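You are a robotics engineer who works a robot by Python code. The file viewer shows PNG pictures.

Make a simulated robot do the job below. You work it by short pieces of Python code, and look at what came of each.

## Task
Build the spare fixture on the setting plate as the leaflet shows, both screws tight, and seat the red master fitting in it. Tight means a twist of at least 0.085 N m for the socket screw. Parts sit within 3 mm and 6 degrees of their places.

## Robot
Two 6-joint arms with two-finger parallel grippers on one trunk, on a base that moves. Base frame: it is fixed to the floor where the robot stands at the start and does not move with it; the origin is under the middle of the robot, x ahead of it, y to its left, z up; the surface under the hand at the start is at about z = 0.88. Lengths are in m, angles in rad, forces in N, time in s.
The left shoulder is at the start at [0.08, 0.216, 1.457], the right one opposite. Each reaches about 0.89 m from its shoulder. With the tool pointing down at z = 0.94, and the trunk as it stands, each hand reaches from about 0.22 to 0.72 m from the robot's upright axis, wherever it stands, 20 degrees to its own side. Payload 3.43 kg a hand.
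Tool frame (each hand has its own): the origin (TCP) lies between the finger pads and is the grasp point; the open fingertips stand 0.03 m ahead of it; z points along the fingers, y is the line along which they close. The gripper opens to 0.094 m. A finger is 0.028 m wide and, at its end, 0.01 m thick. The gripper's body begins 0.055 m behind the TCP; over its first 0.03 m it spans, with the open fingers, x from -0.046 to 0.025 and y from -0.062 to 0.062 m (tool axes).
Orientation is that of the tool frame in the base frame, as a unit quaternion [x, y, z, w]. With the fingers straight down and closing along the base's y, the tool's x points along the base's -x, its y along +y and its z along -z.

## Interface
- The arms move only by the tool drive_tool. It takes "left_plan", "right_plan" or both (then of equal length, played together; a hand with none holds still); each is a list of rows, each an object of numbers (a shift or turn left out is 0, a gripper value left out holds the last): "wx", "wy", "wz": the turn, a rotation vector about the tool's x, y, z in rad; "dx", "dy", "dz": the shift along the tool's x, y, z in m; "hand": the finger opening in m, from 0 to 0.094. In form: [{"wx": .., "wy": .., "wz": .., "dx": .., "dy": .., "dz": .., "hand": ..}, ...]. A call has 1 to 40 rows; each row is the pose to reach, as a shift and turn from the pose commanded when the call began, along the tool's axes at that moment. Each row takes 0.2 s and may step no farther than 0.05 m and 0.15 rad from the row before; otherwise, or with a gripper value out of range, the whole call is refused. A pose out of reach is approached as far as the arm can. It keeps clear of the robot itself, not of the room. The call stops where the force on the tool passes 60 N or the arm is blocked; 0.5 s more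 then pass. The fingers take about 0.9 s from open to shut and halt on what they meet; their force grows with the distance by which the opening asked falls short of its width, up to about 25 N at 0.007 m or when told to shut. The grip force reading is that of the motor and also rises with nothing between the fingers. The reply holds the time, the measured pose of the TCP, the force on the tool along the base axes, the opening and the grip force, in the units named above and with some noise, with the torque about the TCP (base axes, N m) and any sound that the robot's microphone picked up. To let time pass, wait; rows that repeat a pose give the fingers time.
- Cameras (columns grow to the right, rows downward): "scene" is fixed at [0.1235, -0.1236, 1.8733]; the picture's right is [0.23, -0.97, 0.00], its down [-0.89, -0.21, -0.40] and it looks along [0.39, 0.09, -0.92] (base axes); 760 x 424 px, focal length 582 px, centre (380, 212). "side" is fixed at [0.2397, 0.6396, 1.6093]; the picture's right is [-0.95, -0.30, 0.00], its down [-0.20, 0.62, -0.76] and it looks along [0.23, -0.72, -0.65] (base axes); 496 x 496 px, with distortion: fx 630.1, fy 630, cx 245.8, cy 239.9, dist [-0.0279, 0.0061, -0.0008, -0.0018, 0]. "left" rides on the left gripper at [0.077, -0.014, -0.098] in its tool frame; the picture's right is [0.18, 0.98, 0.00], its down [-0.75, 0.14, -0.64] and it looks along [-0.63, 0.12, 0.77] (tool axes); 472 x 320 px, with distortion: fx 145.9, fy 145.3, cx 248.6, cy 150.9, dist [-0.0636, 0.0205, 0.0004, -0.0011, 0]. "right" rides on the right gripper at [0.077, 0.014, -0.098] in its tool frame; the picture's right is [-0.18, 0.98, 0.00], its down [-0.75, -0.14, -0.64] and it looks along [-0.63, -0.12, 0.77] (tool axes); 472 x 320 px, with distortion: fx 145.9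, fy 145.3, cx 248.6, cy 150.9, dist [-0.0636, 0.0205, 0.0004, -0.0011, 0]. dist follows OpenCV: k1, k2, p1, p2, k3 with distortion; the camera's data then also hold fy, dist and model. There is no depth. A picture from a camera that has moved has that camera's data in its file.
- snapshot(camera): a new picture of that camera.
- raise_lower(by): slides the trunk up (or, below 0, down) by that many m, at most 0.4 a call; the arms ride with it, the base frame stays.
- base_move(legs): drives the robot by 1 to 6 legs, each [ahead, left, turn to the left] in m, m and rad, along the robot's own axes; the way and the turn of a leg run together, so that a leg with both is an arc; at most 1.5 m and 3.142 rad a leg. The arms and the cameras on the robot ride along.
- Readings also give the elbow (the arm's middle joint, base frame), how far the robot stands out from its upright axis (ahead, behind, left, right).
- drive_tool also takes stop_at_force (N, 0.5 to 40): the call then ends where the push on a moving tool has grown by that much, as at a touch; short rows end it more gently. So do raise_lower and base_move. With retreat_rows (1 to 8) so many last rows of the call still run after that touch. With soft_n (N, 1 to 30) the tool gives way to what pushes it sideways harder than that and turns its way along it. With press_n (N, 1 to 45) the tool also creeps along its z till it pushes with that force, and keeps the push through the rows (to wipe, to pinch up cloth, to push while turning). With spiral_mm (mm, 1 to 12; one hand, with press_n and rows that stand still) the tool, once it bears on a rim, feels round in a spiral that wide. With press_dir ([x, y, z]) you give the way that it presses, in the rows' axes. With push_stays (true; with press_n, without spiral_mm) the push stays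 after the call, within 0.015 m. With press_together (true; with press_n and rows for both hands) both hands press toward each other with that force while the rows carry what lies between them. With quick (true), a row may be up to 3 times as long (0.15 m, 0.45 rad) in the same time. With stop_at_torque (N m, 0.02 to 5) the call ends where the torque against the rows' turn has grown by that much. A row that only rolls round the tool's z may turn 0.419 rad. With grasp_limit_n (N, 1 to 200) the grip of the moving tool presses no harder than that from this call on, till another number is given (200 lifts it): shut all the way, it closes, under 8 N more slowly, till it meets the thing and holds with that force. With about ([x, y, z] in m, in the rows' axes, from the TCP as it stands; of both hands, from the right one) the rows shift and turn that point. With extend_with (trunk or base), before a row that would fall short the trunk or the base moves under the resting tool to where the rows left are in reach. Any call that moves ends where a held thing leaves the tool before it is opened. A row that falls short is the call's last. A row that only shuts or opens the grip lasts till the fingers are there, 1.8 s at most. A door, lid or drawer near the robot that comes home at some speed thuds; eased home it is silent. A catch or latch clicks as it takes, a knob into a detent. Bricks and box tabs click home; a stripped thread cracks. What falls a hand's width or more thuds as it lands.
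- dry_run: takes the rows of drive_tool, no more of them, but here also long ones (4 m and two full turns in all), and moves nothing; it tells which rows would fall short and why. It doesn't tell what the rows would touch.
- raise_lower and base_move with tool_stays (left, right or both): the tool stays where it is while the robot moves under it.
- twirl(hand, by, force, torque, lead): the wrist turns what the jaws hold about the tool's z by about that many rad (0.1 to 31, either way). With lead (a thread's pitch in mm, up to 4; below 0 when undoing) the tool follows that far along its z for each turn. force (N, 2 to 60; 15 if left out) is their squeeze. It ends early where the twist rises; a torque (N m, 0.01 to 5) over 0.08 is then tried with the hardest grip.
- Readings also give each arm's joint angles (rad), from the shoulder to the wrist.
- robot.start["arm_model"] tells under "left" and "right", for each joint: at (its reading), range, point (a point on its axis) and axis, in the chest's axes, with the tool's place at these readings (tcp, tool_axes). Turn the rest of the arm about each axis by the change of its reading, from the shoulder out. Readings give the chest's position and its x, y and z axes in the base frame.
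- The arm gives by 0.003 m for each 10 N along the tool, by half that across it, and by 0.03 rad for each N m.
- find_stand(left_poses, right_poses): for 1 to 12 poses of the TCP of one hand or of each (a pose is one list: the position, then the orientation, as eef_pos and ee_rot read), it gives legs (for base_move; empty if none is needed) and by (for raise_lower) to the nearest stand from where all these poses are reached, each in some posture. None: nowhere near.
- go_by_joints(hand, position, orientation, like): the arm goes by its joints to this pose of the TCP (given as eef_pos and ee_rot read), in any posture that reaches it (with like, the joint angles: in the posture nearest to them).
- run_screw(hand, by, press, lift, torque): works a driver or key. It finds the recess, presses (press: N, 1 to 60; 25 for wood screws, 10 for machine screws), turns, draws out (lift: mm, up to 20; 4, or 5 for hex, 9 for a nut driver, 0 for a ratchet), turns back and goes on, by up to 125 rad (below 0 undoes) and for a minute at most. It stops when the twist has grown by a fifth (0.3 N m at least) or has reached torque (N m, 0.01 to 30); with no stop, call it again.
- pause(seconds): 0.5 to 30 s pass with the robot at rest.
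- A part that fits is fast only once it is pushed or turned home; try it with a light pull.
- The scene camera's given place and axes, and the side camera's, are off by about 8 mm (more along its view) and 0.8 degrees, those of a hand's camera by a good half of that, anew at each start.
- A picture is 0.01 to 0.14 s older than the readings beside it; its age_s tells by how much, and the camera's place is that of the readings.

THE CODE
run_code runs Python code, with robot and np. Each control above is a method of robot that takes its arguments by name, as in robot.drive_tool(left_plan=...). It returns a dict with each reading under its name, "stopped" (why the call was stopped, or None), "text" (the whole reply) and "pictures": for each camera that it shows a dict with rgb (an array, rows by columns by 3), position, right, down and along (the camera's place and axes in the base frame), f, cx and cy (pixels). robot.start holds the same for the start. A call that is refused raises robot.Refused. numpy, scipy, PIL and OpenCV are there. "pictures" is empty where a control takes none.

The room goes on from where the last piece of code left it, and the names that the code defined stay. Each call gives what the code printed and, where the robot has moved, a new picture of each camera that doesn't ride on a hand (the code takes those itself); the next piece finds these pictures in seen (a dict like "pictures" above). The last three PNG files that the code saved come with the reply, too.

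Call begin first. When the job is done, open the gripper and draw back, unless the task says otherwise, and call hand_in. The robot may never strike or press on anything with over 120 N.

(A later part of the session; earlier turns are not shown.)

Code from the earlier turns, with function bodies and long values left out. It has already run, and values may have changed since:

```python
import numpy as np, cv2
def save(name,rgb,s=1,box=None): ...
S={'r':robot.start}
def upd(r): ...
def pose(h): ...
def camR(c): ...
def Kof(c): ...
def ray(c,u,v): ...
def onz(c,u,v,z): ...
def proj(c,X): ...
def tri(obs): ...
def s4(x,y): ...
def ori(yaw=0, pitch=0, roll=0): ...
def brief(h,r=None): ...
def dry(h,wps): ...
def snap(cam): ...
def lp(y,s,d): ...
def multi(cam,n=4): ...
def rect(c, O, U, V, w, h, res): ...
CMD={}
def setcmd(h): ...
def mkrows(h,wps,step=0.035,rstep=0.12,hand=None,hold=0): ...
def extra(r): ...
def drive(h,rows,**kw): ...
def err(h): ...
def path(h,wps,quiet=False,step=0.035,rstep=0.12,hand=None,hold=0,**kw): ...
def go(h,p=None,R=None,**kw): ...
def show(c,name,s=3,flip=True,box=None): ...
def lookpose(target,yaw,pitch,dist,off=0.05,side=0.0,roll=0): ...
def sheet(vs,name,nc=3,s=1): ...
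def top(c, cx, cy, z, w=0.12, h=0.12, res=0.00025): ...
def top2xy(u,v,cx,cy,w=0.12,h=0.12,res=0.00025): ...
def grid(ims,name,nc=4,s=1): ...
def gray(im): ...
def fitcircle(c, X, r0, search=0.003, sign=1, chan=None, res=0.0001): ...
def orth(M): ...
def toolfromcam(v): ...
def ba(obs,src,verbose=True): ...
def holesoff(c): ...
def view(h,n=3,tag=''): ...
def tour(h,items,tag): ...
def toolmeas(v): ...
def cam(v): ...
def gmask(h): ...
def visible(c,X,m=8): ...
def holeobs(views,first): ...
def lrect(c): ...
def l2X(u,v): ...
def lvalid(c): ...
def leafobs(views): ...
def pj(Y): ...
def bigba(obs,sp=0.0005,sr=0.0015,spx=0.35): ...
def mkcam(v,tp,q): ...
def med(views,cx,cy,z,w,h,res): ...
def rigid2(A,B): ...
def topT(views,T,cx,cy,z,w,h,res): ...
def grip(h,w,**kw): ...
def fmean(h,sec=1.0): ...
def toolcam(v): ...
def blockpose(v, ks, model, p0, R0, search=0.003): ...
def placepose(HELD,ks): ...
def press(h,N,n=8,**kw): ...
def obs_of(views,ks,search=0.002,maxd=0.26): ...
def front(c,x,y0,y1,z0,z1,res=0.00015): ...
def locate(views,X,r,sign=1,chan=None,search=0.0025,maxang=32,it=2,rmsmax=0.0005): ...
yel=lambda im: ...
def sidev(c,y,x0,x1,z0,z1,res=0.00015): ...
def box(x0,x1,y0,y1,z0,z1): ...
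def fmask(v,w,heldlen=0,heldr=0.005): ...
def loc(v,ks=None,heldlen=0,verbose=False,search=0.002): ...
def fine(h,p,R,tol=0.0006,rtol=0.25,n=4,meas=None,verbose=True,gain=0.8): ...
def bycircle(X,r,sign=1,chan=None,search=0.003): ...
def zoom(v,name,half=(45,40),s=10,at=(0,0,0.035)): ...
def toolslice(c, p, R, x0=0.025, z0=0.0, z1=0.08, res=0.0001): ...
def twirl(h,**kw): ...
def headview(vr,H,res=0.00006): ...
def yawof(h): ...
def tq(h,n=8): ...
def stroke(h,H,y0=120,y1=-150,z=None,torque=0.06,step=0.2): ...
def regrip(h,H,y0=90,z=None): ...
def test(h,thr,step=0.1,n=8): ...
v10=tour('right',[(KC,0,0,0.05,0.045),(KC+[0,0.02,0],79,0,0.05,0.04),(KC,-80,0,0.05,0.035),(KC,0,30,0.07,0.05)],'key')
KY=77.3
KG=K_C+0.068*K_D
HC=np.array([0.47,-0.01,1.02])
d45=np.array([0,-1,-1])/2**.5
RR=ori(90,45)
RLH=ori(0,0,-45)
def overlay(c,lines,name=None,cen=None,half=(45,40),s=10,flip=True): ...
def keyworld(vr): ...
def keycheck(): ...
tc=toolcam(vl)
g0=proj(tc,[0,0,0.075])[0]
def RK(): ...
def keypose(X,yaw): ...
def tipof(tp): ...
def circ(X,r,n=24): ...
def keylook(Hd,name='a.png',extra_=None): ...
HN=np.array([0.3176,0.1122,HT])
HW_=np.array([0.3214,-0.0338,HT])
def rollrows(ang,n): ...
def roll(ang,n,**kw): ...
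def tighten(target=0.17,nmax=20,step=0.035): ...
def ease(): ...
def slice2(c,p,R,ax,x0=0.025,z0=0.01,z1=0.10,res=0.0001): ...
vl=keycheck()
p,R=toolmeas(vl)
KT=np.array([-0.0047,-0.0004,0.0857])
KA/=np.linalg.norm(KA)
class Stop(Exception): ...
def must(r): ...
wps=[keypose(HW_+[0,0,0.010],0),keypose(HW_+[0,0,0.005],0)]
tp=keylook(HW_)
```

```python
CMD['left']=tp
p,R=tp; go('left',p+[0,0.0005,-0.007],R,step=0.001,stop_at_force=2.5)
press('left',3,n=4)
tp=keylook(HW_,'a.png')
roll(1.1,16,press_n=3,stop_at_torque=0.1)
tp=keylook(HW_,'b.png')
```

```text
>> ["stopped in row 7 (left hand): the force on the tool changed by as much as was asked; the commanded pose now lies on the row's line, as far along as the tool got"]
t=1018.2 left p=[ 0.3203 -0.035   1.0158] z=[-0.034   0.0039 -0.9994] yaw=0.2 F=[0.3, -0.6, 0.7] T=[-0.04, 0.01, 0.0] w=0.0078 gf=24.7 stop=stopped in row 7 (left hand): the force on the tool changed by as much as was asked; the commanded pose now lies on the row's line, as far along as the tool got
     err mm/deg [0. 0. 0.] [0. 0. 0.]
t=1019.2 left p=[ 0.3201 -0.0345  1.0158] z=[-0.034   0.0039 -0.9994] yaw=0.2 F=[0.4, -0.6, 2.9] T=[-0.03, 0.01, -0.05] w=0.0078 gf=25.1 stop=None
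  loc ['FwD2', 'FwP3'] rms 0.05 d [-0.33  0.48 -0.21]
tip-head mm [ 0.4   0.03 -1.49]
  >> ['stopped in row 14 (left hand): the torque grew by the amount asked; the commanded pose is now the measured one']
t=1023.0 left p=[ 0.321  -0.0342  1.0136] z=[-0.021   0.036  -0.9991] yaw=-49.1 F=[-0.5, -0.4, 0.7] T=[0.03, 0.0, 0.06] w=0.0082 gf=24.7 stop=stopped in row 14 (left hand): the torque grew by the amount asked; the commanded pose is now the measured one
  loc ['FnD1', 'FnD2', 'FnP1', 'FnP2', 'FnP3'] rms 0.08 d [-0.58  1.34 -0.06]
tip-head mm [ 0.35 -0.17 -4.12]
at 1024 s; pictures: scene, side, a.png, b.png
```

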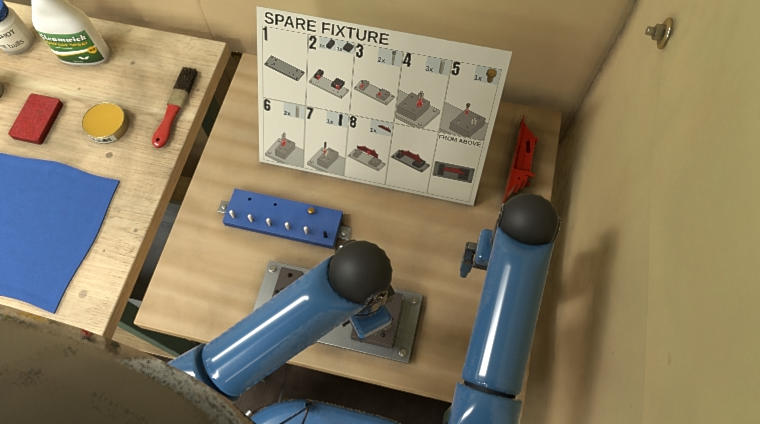

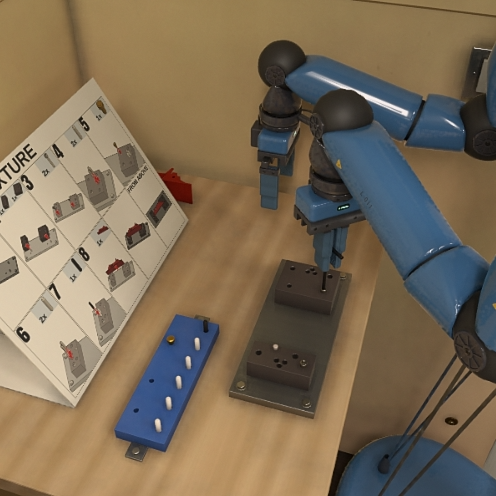

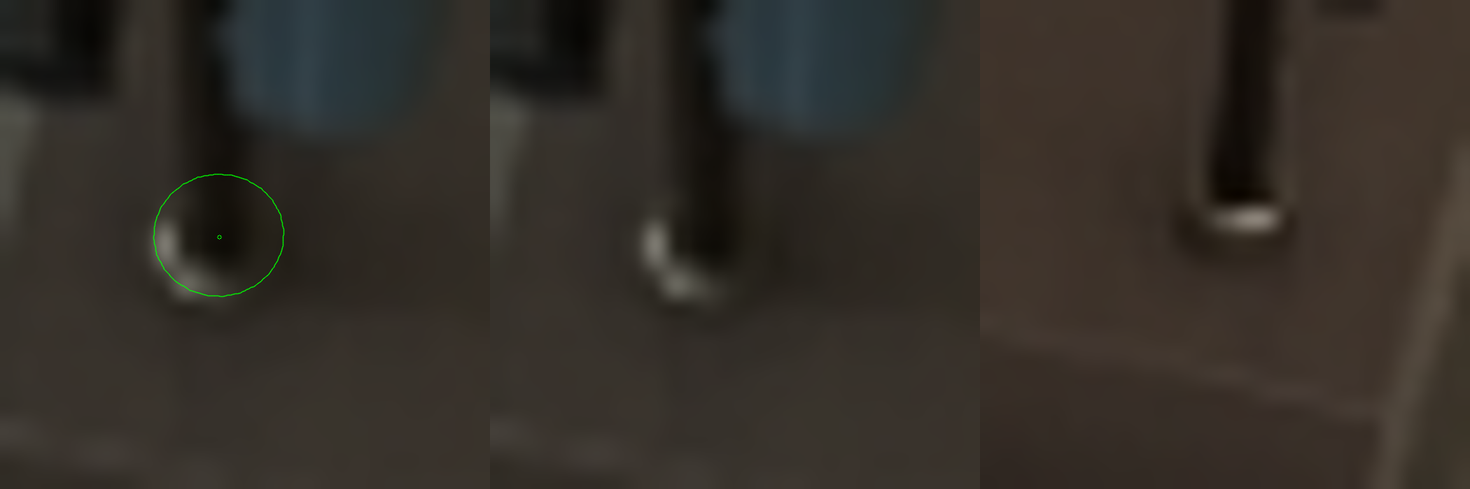

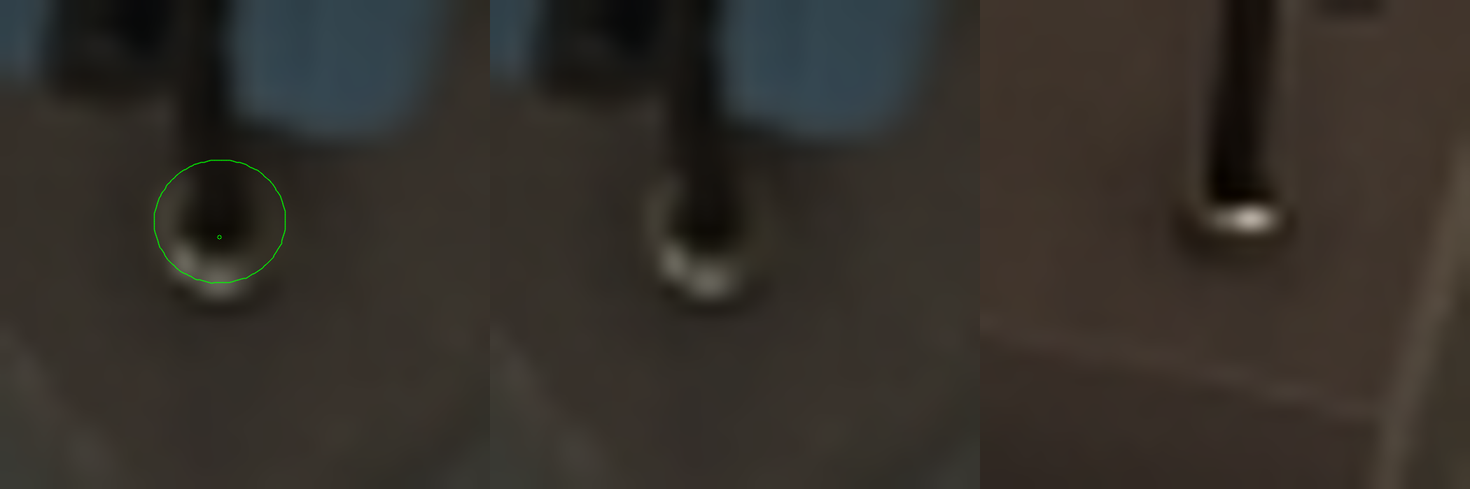

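```python
tighten(target=0.18,nmax=14)
```

```text
-51.1 0.14 [-0.4 -0.   0.5] [ 0.01  -0.007  0.068] 0.0082 [ 0.3209 -0.0343  1.0135] 
-53.1 0.09 [-0.5  0.   0.8] [ 0.027 -0.005  0.068] 0.0082 [ 0.3209 -0.0343  1.0135] 
-55.2 0.09 [-0.2 -0.4  0.6] [ 0.007 -0.023  0.077] 0.0082 [ 0.321  -0.0339  1.0134] 
-57.0 0.11 [-0.6 -0.  -2.1] [0.017 0.012 0.053] 0.0082 [ 0.3211 -0.0339  1.0135] 
-59.0 0.14 [-1.   0.4  0.6] [0.025 0.032 0.053] 0.0082 [ 0.3222 -0.0338  1.0135] 
-61.1 0.09 [-0.6  0.1  0.9] [-0.007 -0.02   0.052] 0.0082 [ 0.3221 -0.0338  1.0135] 
-63.1 0.13 [-0.4  0.1  0.7] [ 0.    -0.012  0.045] 0.0082 [ 0.3221 -0.0338  1.0135] 
-64.9 0.14 [-0.5  0.  -2.3] [0.005 0.01  0.062] 0.0082 [ 0.3222 -0.0339  1.0136] 
-67.1 0.15 [ 0.6 -0.8  0.5] [-0.037 -0.05   0.077] 0.0082 [ 0.3215 -0.0325  1.0138] 
-69.0 0.2 [ 0.4 -1.   0.6] [-0.027 -0.05   0.078] 0.0082 [ 0.3218 -0.0312  1.0135] 
-71.2 0.14 [-0.  -0.5 -2.2] [ 0.01  -0.     0.058] 0.0082 [ 0.3222 -0.0316  1.0136] 
-73.1 0.17 [-0.3  0.4 -1.7] [ 0.035 -0.007  0.085] 0.0082 [ 0.321  -0.0334  1.0147] 
-75.2 0.19 [ 0.1 -0.4 -1.6] [-0.023 -0.017  0.067] 0.0082 [ 0.3213 -0.033   1.0147] 
-77.2 0.19 [ 0.7 -1.   0.8] [-0.04  -0.075  0.097] 0.0082 [ 0.3213 -0.0312  1.0129]
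at 1074 s; pictures: scene, side
```

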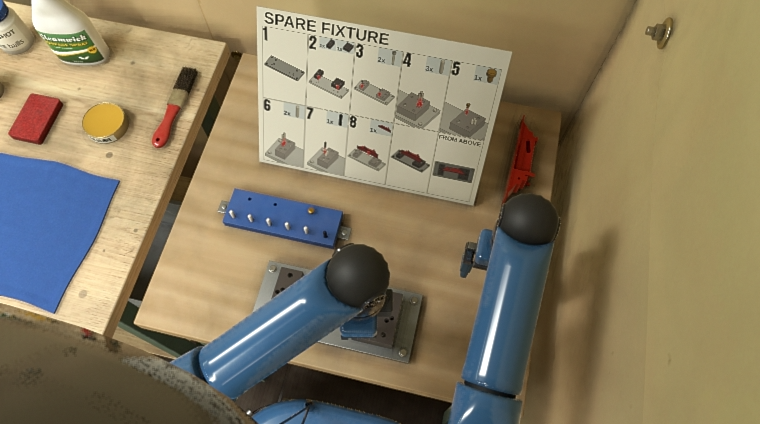

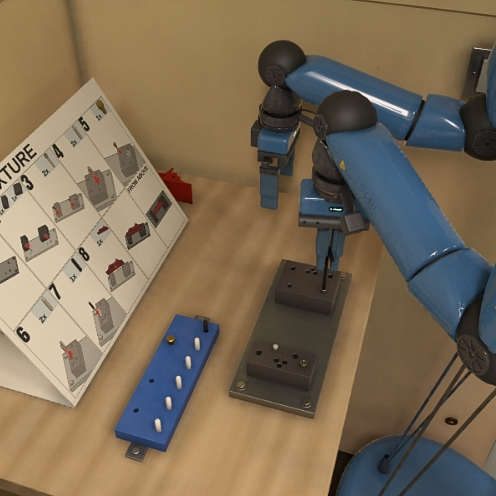

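```python
tighten(target=0.18,nmax=14,step=0.045)
```

```text
-79.9 0.13 [-0.  -0.3  0.9] [ 0.048 -0.028  0.118] 0.0083 [ 0.3224 -0.0316  1.0139] 
-82.2 0.2 [ 0.5 -0.4  1.1] [ 0.018 -0.055  0.135] 0.0083 [ 0.3212 -0.0319  1.0138] 
-84.6 0.23 [ 0.3 -0.1  0.8] [ 0.048 -0.04   0.112] 0.0083 [ 0.3213 -0.032   1.0138] 
-87.4 0.23 [-0.  -0.2  0.7] [ 0.02  -0.025  0.103] 0.0083 [ 0.322  -0.032   1.0133] 
-90.0 0.2 [0.5 0.3 3.3] [ 0.062 -0.083  0.147] 0.0084 [ 0.3215 -0.0325  1.0131] 
-92.5 0.26 [0.  0.1 3.1] [ 0.055 -0.035  0.153] 0.0084 [ 0.3221 -0.0321  1.013 ] 
-95.1 0.23 [ 0.8 -1.   2.8] [ 0.012 -0.11   0.173] 0.0085 [ 0.3214 -0.0319  1.013 ] 
-97.7 0.22 [ 0.3 -0.4  0.7] [ 0.02  -0.057  0.125] 0.0084 [ 0.3221 -0.0324  1.013 ] 
-100.4 0.22 [ 0.9 -2.2  0.7] [-0.067 -0.113  0.168] 0.0085 [ 0.3215 -0.0326  1.0136] 
-102.7 0.24 [ 0.6 -0.1  0.9] [ 0.047 -0.097  0.157] 0.0084 [ 0.3214 -0.0331  1.0136] 
-105.5 0.29 [ 0.4 -0.1  0.9] [ 0.02  -0.087  0.178] 0.0084 [ 0.3212 -0.0333  1.0129] 
-108.1 0.28 [-0.2 -0.3 -2.4] [ 0.012 -0.055  0.185] 0.0085 [ 0.3223 -0.0327  1.0134]
at 1118 s; pictures: scene, side
```

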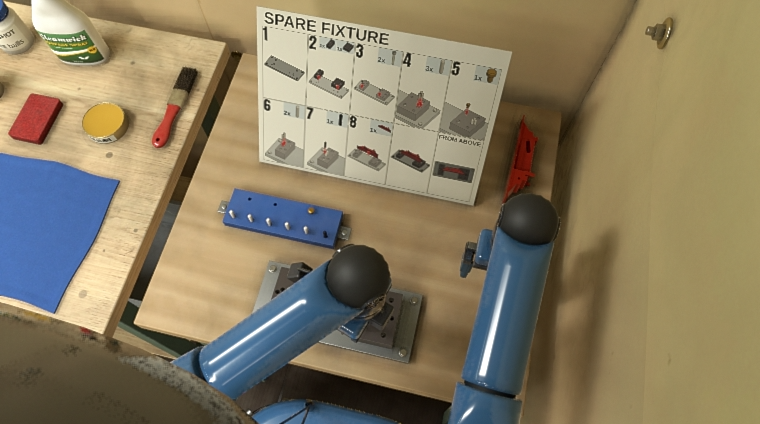

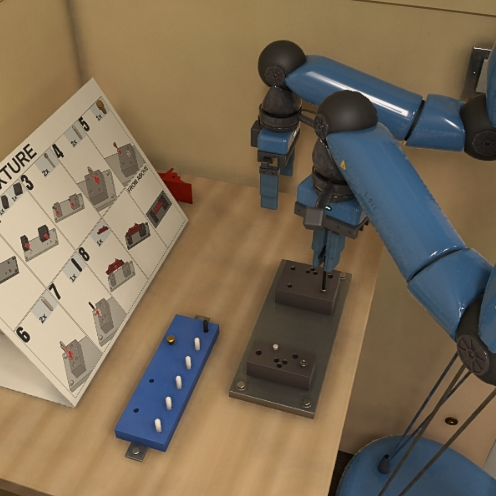

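```python
def unload():
    for i in range(10):
        upd(robot.drive_tool(left_plan=rollrows(-0.02,1),about=[float(a) for a in KT])); F,T=tq('left',4); print(round(yawof('left'),1),np.round(F,1),np.round(T,3))
        if T[2]<0.03: break
    upd(robot.drive_tool(left_plan=rollrows(-0.02,1),about=[float(a) for a in KT])); F,T=tq('left',4); print(round(yawof('left'),1),np.round(F,1),np.round(T,3))
    setcmd('left')
def extract(nmax=12):
    z0=pose('left')[0][2]
    for i in range(nmax):
        R=pose('left')[1]; d=R.inv().apply([0,0,0.001])
        rows=[]
        for j,a in enumerate((0.012,-0.012,0.0)):
            w=KA*a; rows.append(dict(dx=d[0]*(j+1)/3,dy=d[1]*(j+1)/3,dz=d[2]*(j+1)/3,wx=w[0],wy=w[1],wz=w[2]))
        upd(robot.drive_tool(left_plan=[{k:float(x) for k,x in q.items()} for q in rows],about=[float(a) for a in KT])); F,T=tq('left',3)
        dz=pose('left')[0][2]-z0; print(i,round(dz*1000,1),np.round(F,1),np.round(T,3))
        if F[2]<-7.5: setcmd('left'); return False
        if dz>0.0065 and abs(F[2])<1.2: setcmd('left'); return True
    setcmd('left'); return False
unload(); print(extract())
```

```text
-107.2 [-0.  -1.4  0.4] [-0.095 -0.055  0.118]
-106.1 [0.1 0.4 1.1] [ 0.038 -0.032  0.035]
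-104.4 [-0.3  0.1  0.8] [ 0.    -0.005  0.   ]
-103.4 [-0.2  0.1  0.6] [0.02 0.02 0.01]
0 -1.8 [-0.5 -0.  -2.5] [-0.03   0.033  0.04 ]
1 -0.2 [-0.2 -0.5 -4.3] [-0.023  0.007  0.013]
2 0.3 [-0.3 -0.5 -4.3] [-0.02   0.017  0.023]
3 0.6 [-0.4 -0.8 -4.6] [-0.047  0.023  0.007]
4 3.3 [ 0.1  0.1 -0.2] [-0.02 -0.03 -0.03]
5 5.0 [ 0.2 -0.2 -0.1] [ 0.01  -0.017  0.023]
6 6.7 [ 0.1 -0.2 -0.1] [-0.02   0.     0.007]
True
at 1145 s; pictures: scene, side
```

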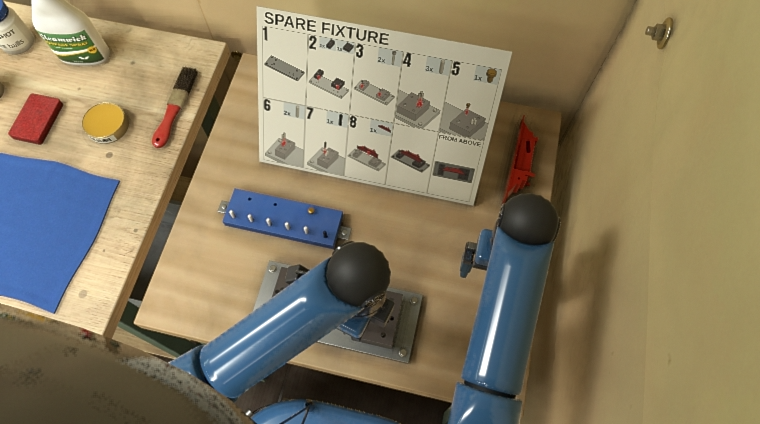

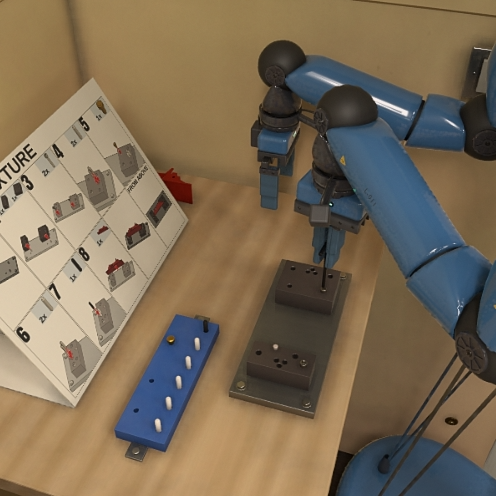

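```python
p,R=CMD['left']; must(go('left',p+[0,0,0.006],R,step=0.003,stop_at_force=4,quiet=True))
wps=[keypose([0.36,0.02,0.942],-50),keypose([0.41,0.05,0.94],0)]
print(dry('left',wps)); must(path('left',wps,step=0.02,quiet=True))
vl=view('left',4); p,R=toolmeas(vl)
overlay(cam(vl),[[p+R.apply(q) for q in ([0,0,0.075],[0,0,-0.016],[0.0325,0,-0.016])]],'b.png',half=(35,35),s=10)
wps=[keypose(HN+[0,0,0.010],0),keypose(HN+[0,0,0.005],0)]
print(dry('left',wps)); must(path('left',wps,step=0.02,quiet=True))
v=fine('left',*keypose(HN+[0,0,0.002],0),tol=0.0004,meas=lambda v:loc(v,heldlen=0.06))
tp=keylook(HN)
```

```text
every row is in reach
every row is in reach
  fine [-0.81 -0.08  1.81] [ 0.05 -0.06 -0.  ] 1
  fine [-0.03 -0.22 -0.1 ] [ 0.11 -0.18  0.02] 2
  loc ['FwA', 'FwD2'] rms 0.13 d [ 0.07  0.19 -0.25]
tip-head mm [0.19 0.17 1.83]
at 1154 s; pictures: scene, side, b.png, a.png
```

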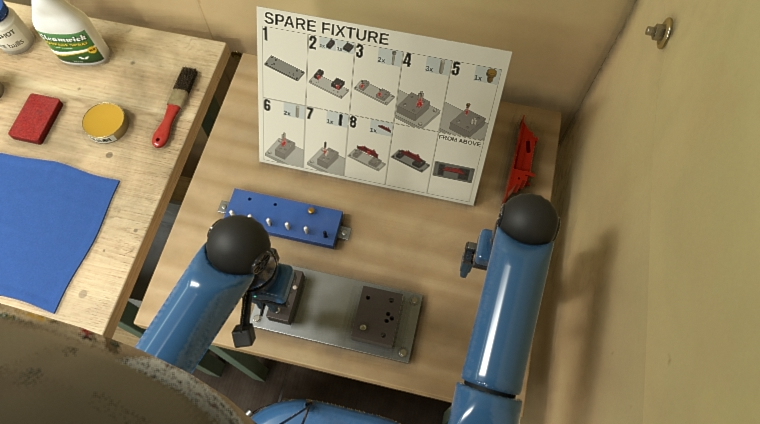

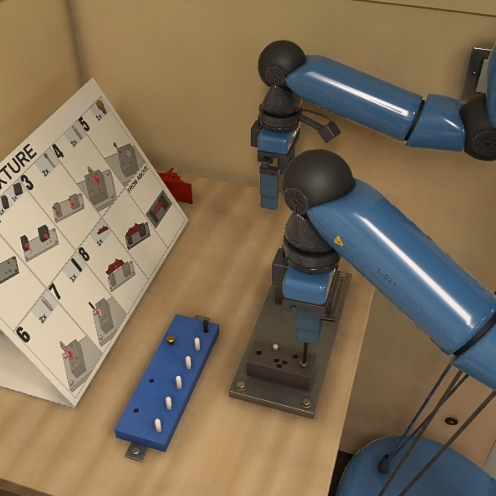

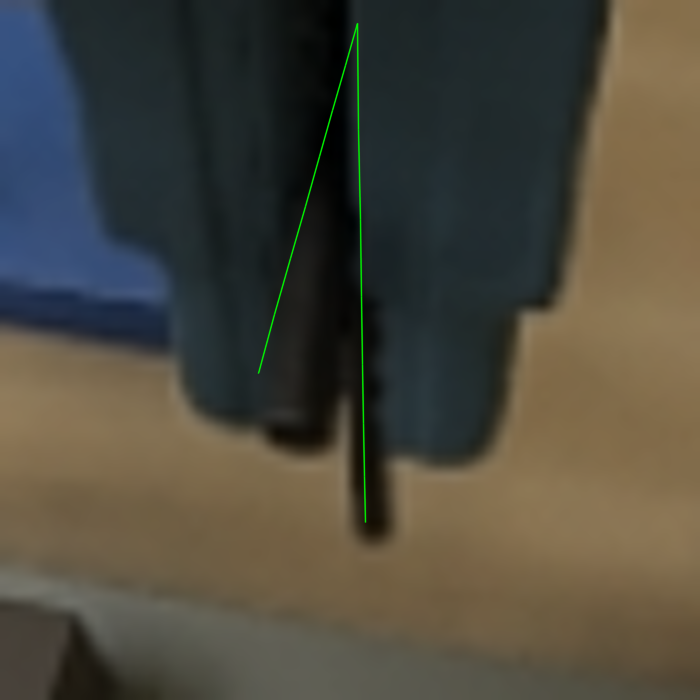

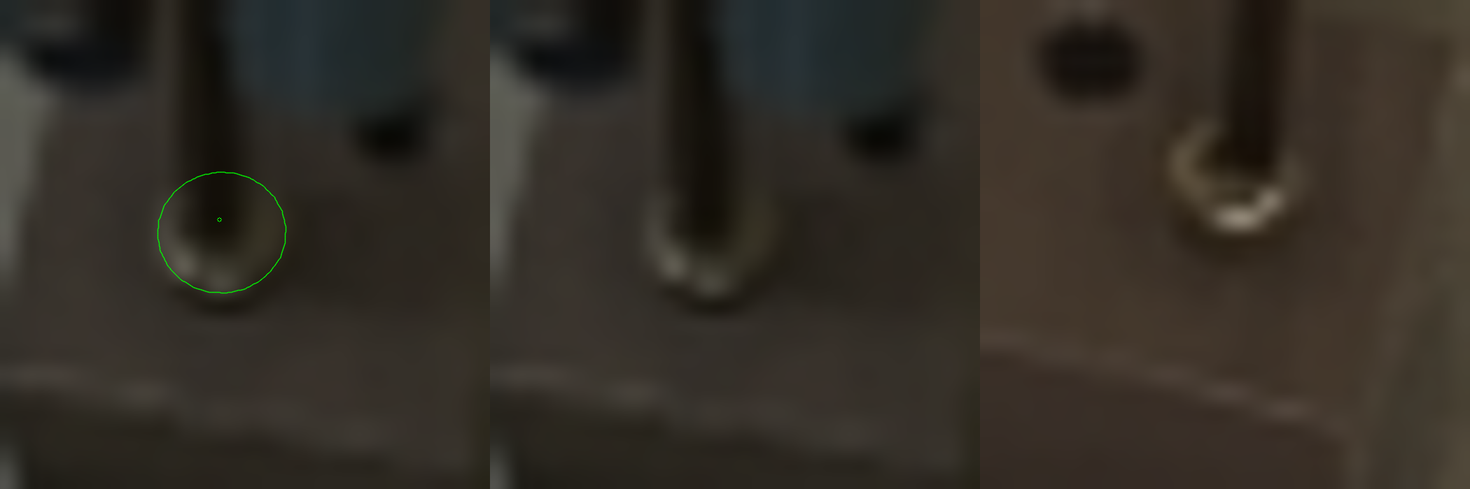

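```python
KT=np.array([-0.0035,-0.0003,0.086]); KA=np.array([-0.024,-0.008,1.0]); KA/=np.linalg.norm(KA)
CMD['left']=tp
go('left',*keypose(HN+[0,0,0.002],0),quiet=True)
v=fine('left',*keypose(HN+[0,0,0.002],0),tol=0.0005,n=2,meas=lambda v:loc(v,heldlen=0.06))
p,R=CMD['left']; go('left',keypose(HN+[0,0,-0.005],0)[0],R,step=0.001,stop_at_force=2.5)
press('left',3,n=4)
tp=keylook(HN,'a.png')
roll(1.1,16,press_n=3,stop_at_torque=0.1)
tp=keylook(HN,'b.png')
```

```text
fine [-0.18 -0.06 -0.09] [ 0.15  0.12 -0.  ] 2
  >> ["stopped in row 7 (left hand): the force on the tool changed by as much as was asked; the commanded pose now lies on the row's line, as far along as the tool got"]
t=1156.6 left p=[0.3152 0.1107 1.0159] z=[-0.026   0.01   -0.9996] yaw=0.0 F=[-0.3, 0.3, 1.4] T=[0.02, 0.05, 0.01] w=0.0085 gf=25.4 stop=stopped in row 7 (left hand): the force on the tool changed by as much as was asked; the commanded pose now lies on the row's line, as far along as the tool got
     err mm/deg [0. 0. 0.] [0. 0. 0.]
t=1157.5 left p=[0.3158 0.1126 1.0148] z=[-0.026   0.01   -0.9996] yaw=0.0 F=[-1.2, 0.0, 4.1] T=[0.03, 0.04, 0.02] w=0.0085 gf=24.9 stop=None
  loc ['FwA', 'FwD2'] rms 0.09 d [ 0.32  0.12 -0.08]
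tip-head mm [-0.36  0.86 -2.57]
  >> ['stopped in row 10 (left hand): the torque grew by the amount asked; the commanded pose is now the measured one']
t=1160.4 left p=[0.3141 0.1129 1.0136] z=[-0.0182  0.0239 -0.9995] yaw=-31.6 F=[0.3, 0.4, 0.7] T=[0.05, 0.01, 0.01] w=0.0086 gf=24.7 stop=stopped in row 10 (left hand): the torque grew by the amount asked; the commanded pose is now the measured one
tip-head mm [-1.56  0.62 -4.22]
at 1161 s; pictures: scene, side, a.png, b.png
```

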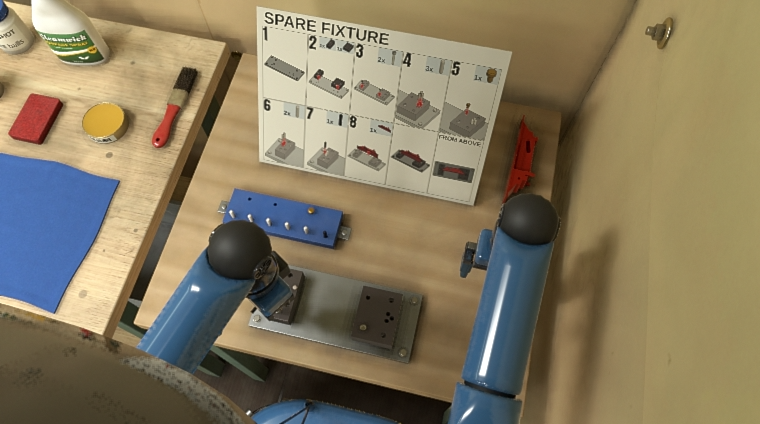

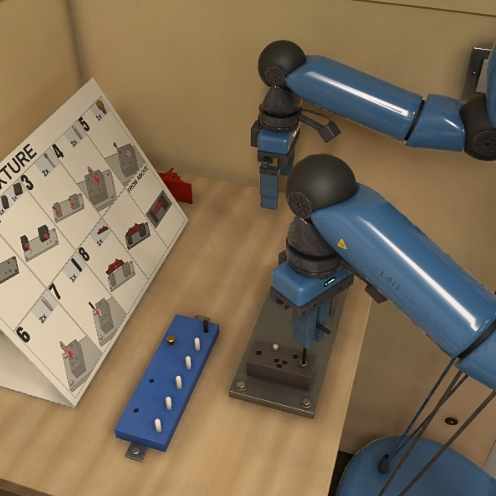

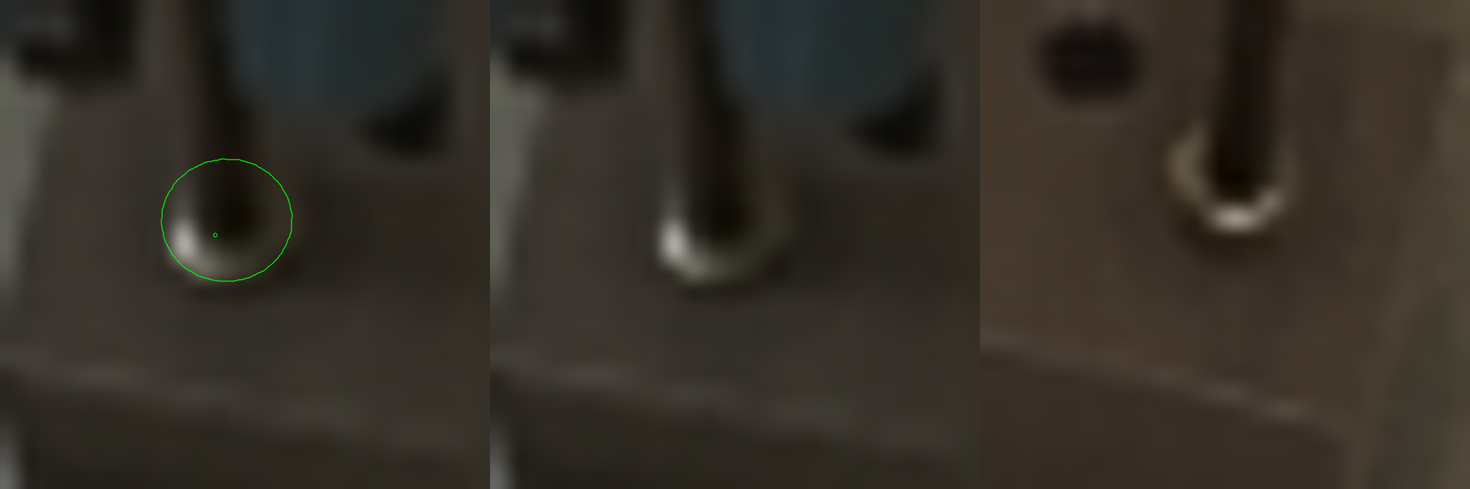

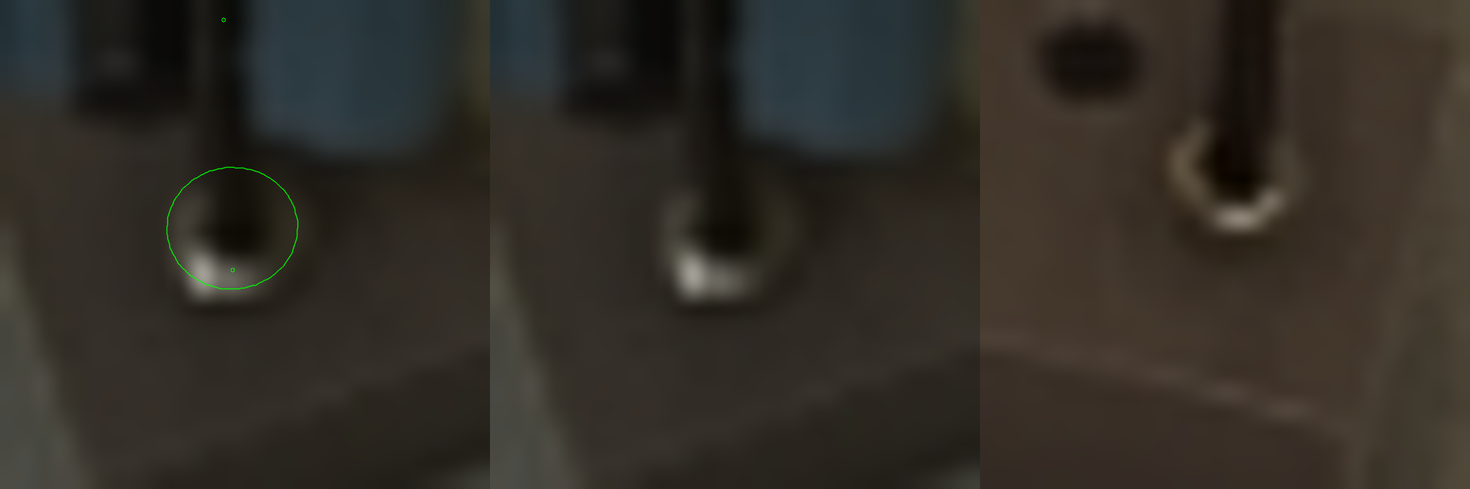

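```python
tighten(target=0.18,nmax=12,step=0.03)
unload(); print(extract())
```

```text
-32.8 0.19 [ 0.4 -0.2  0.9] [0.063 0.033 0.158] 0.0087 [0.3142 0.1128 1.0136] 
-34.4 0.26 [0.6 0.1 0.8] [0.095 0.027 0.2  ] 0.0088 [0.3144 0.1128 1.0136] 
-33.7 [ 0.2 -0.1  0.7] [0.05  0.012 0.132]
-32.4 [ 1.5 -0.4  0.6] [ 0.022 -0.068  0.128]
-31.5 [-0.2 -0.1  0.7] [0.005 0.025 0.042]
-30.4 [-0.3 -0.1  0.8] [0.   0.01 0.  ]
-29.4 [-0.1 -0.3  0.4] [-0.008 -0.005  0.005]
0 0.1 [ 0.2 -0.3 -2. ] [-0.017  0.     0.027]
1 0.9 [-0.1 -0.  -2.9] [-0.027 -0.01   0.   ]
2 3.9 [ 0.2 -0.1 -0.3] [ 0.023 -0.007 -0.   ]
3 4.7 [ 0.1 -0.2 -0.4] [-0.013  0.01   0.01 ]
4 4.9 [ 0.2 -0.1 -0.3] [-0.003  0.     0.   ]
5 7.8 [ 0.1  0.1 -0.4] [0.003 0.007 0.003]
True
at 1195 s; pictures: scene, side
```

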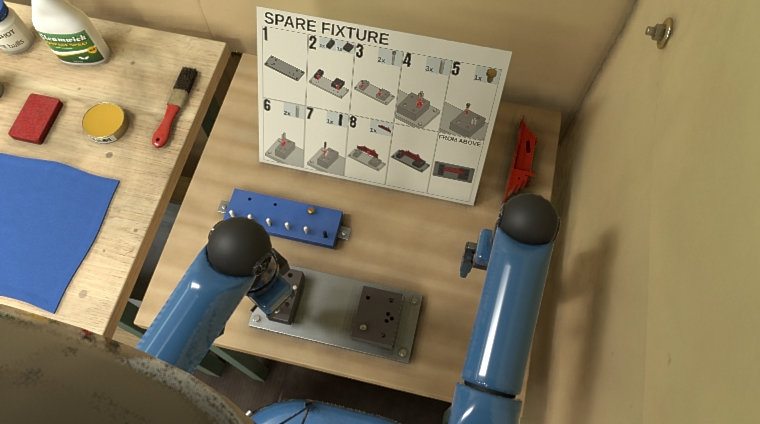

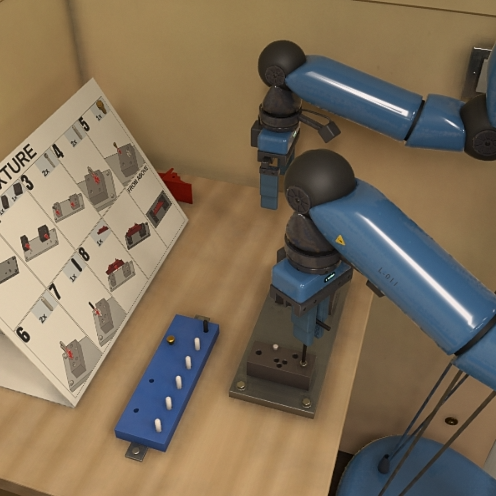

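```python
p,R=CMD['left']; must(go('left',p+[0,0,0.006],R,step=0.003,stop_at_force=4,quiet=True))
KTIP=HC+0.0908*d45
Rl=RLH*RK().inv(); pl2=KTIP-Rl.apply(KT); print(pl2)
wps=[keypose([0.41,0.05,0.94],0),([0.45,0.04,1.03],ori(0,0,-30)),(pl2,Rl)]
print(dry('left',wps)); must(path('left',wps,step=0.02,rstep=0.08,quiet=True))
vl=fine('left',pl2,Rl,tol=0.001,n=1)
zr=RR.apply([0,0,1.]); pr2=HC+0.068*d45-0.025*zr
must(path('right',[([0.46,-0.17,1.01],ori(90,15)),(pr2-0.04*zr,RR)],hand=0.03,quiet=True))
vr=fine('right',pr2-0.04*zr,RR,tol=0.001,n=1)
def keyw(vl):
    p,R=toolmeas(vl); t=p+R.apply(KT); c=p+R.apply(KT-KA*0.0908); return np.array([t,c,c+R.apply([0.0325,-0.002,0])])
vr=view('right',4); vl=view('left',4); KW=keyw(vl); p,R=toolmeas(vr); print(R.inv().apply(KW-p)*1000)
a1=overlay(cam(vr),[KW],half=(35,35),s=10,cen=KW[0]*.7+KW[1]*.3); a2=overlay(cam(vl),[KW],half=(35,35),s=10); grid([a1,a2],'a.png',2)
```

```text
[ 0.4686 -0.0136  1.0169]
every row is in reach
  fine [-2.86 -1.35 -0.89] [ 0.26 -0.06  0.12] 
  fine [ 1.91  0.51 -1.23] [-0.23 -0.18 -0.31] 
  fine [-0.17 -1.79  1.12] [ 0.47  0.18 -0.11] 
  fine [-0.19  0.9  -1.73] [-0.02  0.07 -0.15] 
[[ 22.7036  -1.7954  64.0289]
 [-68.0958  -1.7015  64.3558]
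 [-68.8326  30.7999  62.5207]]
at 1208 s; pictures: scene, side, a.png
```

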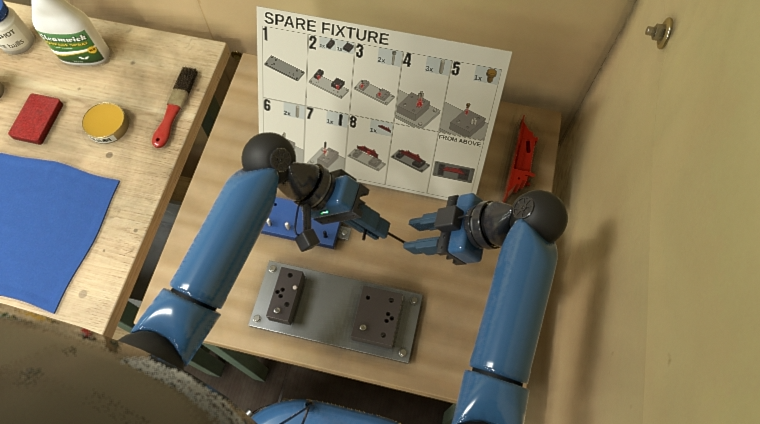

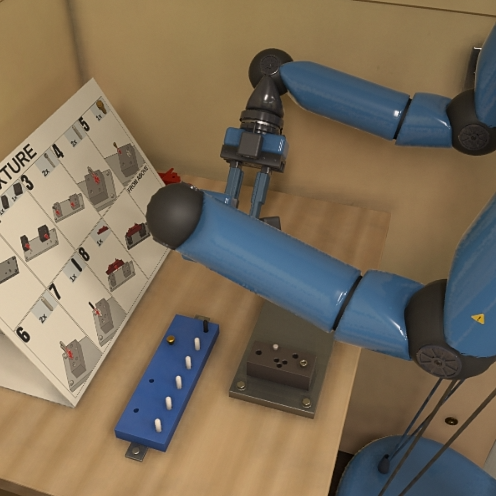

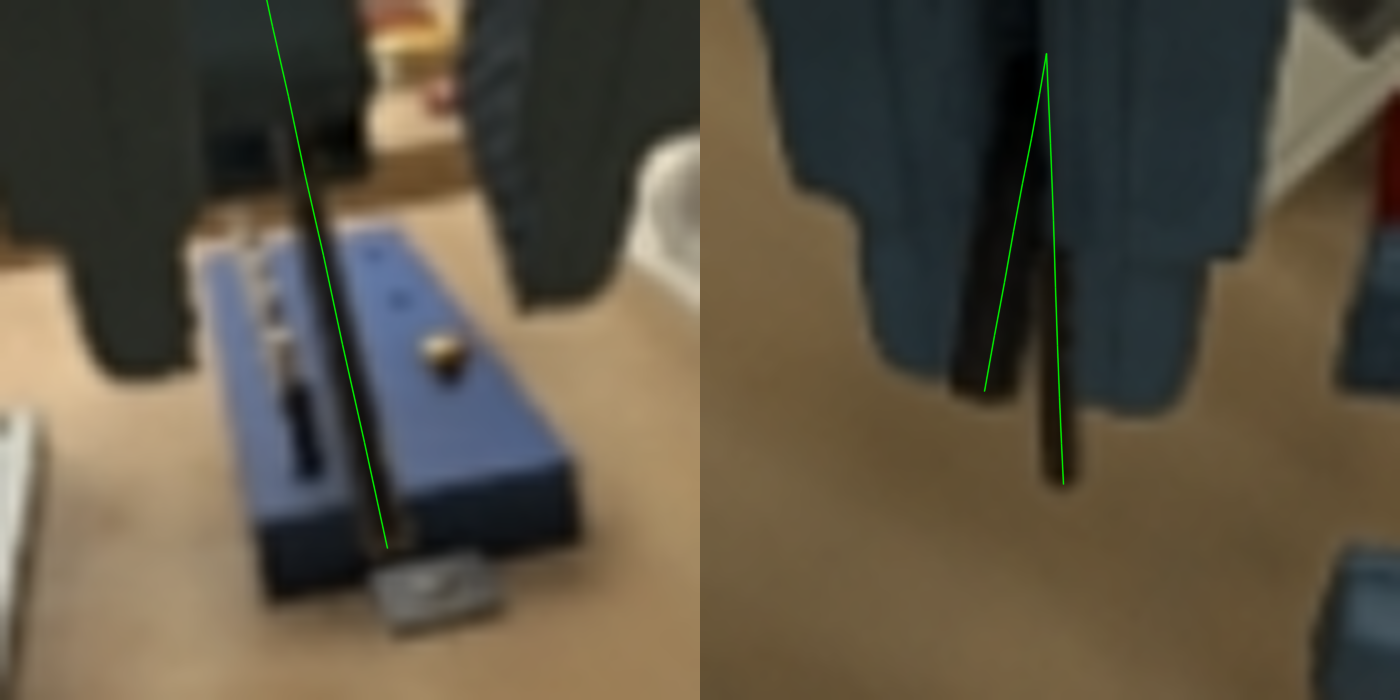

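```python
CMD['right']=toolmeas(vr); p,R=CMD['right']
must(go('right',p+R.apply([0,-0.0014,0.0642-0.025]),R,step=0.004,stop_at_force=3))
vr=view('right',4); vl=view('left',4); KW=keyw(vl); p,R=toolmeas(vr); KIN=R.inv().apply(KW-p); print(KIN*1000)
a1=overlay(cam(vl),[KW],half=(35,35),s=10)
grip('right',0.012); grip('right',0.0); print(fmean('right'),S['r']['left_mean force'])
p,R=CMD['left']
go('left',p-R.apply([0,0,0.002]),R,step=0.001); F=fmean('left'); print(S['r']['left_mean force'],S['r']['right_mean force'])
ok=np.linalg.norm(S['r']['left_mean force'])>1.5 and 0.0035<S['r']['right_grip_width']<0.0065
go('left',p,R,step=0.001)
if ok:
    grip('left',0.03); brief('right')
    must(go('left',p-R.apply([0,0,0.05]),R,step=0.008,stop_at_force=4))
vl=view('left',4); vr=view('right',4); p,R=toolmeas(vr)
a2=overlay(cam(vl),[p+R.apply(KIN)],half=(35,35),s=10); grid([a1,a2],'a.png',2)
```

```text
t=1210.5 right p=[ 0.4721 -0.0758  0.9896] z=[ 0.0003  0.7068 -0.7075] yaw=89.6 F=[-0.3, 0.1, -0.3] T=[0.01, 0.03, -0.01] w=0.0304 gf=0.0 stop=None
     err mm/deg [ 0.8  -0.35  1.18] [-0.01  0.1  -0.04]
[[ 23.2869  -0.0621  25.4874]
 [-67.5124   0.0081  25.8351]
 [-68.2581  32.5078  23.9744]]
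t=1212.3 right p=[ 0.4706 -0.0753  0.9884] z=[ 0.0024  0.7071 -0.7071] yaw=89.8 F=[0.1, 0.0, -0.1] T=[-0.02, -0.01, -0.01] w=0.0127 gf=0.1 stop=None
t=1213.1 right p=[ 0.4706 -0.0753  0.9888] z=[-0.0013  0.7071 -0.7071] yaw=90.0 F=[-1.2, 0.4, -0.1] T=[0.02, -0.07, 0.14] w=0.0049 gf=25.2 stop=None
(array([-2.6, -0.2,  1. ]), array([ 0.01, -0.08,  0.15])) [2.37, -0.21, -0.45]
t=1214.7 left p=[ 0.4692 -0.0121  1.0152] z=[-0.0246 -0.704  -0.7098] yaw=-1.3 F=[1.9, -3.0, -1.5] T=[0.0, 0.05, 0.04] w=0.0085 gf=24.9 stop=None
     err mm/deg [-1.32 -0.39 -1.91] [-0.01 -0.08 -0.  ]
[3.1, -3.37, -1.66] [-2.56, 3.17, 1.8]
t=1216.3 left p=[ 0.469  -0.0126  1.0148] z=[-0.0246 -0.7046 -0.7092] yaw=-1.3 F=[3.4, -1.8, -1.4] T=[0.0, -0.02, 0.03] w=0.0085 gf=25.1 stop=None
     err mm/deg [-1.47  0.52 -0.89] [-0.05 -0.08 -0.  ]
t=1217.0 left p=[ 0.4698 -0.0127  1.017 ] z=[-0.0257 -0.7046 -0.7092] yaw=-1.2 F=[-0.4, 0.0, 0.3] T=[-0.03, 0.02, -0.03] w=0.0302 gf=0.0 stop=None
t=1217.0 right p=[ 0.4723 -0.076   0.9884] z=[ 0.0005  0.7058 -0.7084] yaw=89.9 F=[0.1, 0.2, 0.4] T=[-0.02, 0.0, 0.0] w=0.0049 gf=24.9 stop=None
t=1219.4 left p=[0.4709 0.0246 1.0513] z=[-0.0231 -0.7041 -0.7097] yaw=-1.1 F=[-0.7, -0.2, 0.2] T=[0.02, 0.0, -0.03] w=0.0302 gf=0.0 stop=None
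     err mm/deg [-0.85  2.52  0.12] [-0.01  0.    0.21]
at 1220 s; pictures: scene, side, a.png
```

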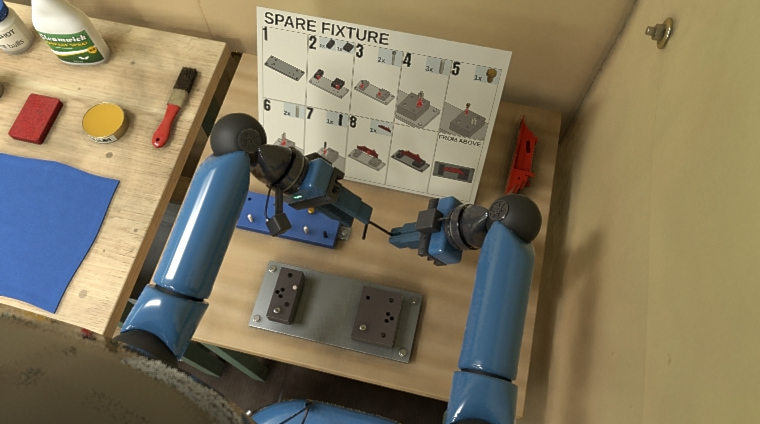

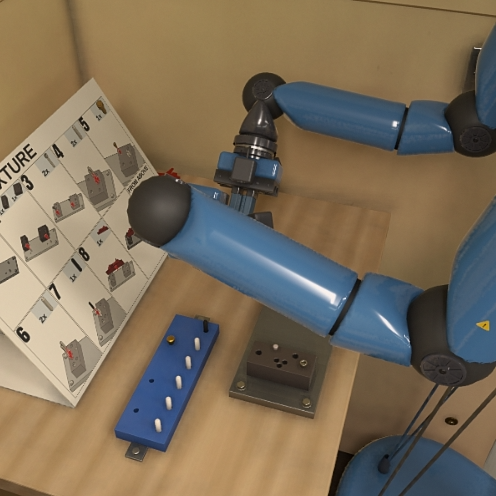

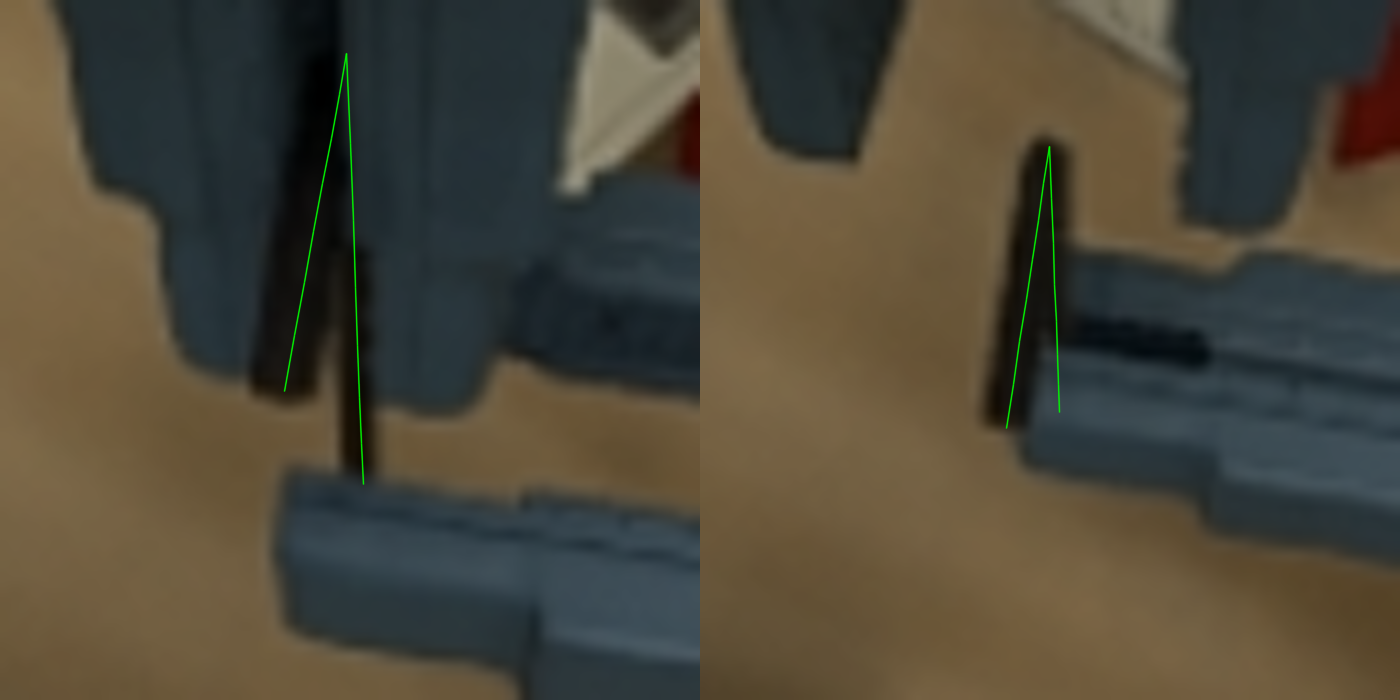

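```python
must(path('left',[([0.46,0.10,1.05],ori(0,0,-25)),([0.47,0.15,1.0],ori(0))],quiet=True))
must(path('right',[([0.485,-0.15,0.985],ori(85,15)),([KG[0],KG[1],0.96],ori(KY)),([KG[0],KG[1],0.922],ori(KY))],step=0.02,rstep=0.08,quiet=True))
v=fine('right',[KG[0],KG[1],0.918],ori(KY),n=1)
go('right',[KG[0],KG[1],0.906],ori(KY),step=0.001,stop_at_force=2.5)
print(pose('right')[0])
if pose('right')[0][2]<0.912:
    grip('right',0.02)
    p,R=CMD['right']; must(go('right',p+[0,0,0.05],R,step=0.01,quiet=True))
    must(go('right',[0.54,-0.21,0.97],ori(0),hand=0.094,quiet=True))
    v=view('right'); grid([top(cam(v10[0]),0.5,-0.21,0.8835,0.12,0.06,0.00016),top(cam(v),0.5,-0.21,0.8835,0.12,0.06,0.00016)],'a.png',2)
```

```text
fine [-0.81  0.44  4.89] [-0.08  0.06  0.45] 
  fine [ 1.09  1.08 -0.32] [-0.05  0.02 -0.12] 
  >> ["stopped in row 11 (right hand): the force on the tool changed by as much as was asked; the commanded pose now lies on the row's line, as far along as the tool got"]
t=1229.8 right p=[ 0.5121 -0.2397  0.9099] z=[ 0.  0. -1.] yaw=77.1 F=[0.3, 0.1, 1.2] T=[0.01, -0.01, 0.03] w=0.0049 gf=25.1 stop=stopped in row 11 (right hand): the force on the tool changed by as much as was asked; the commanded pose now lies on the row's line, as far along as the tool got
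     err mm/deg [0. 0. 0.] [0. 0. 0.]
[ 0.5121 -0.2397  0.9099]
t=1230.5 right p=[ 0.5122 -0.2397  0.9099] z=[ 0.  0. -1.] yaw=77.1 F=[-0.4, 0.4, 0.5] T=[0.0, 0.0, 0.01] w=0.0196 gf=0.2 stop=None
at 1235 s; pictures: scene, side, a.png
```

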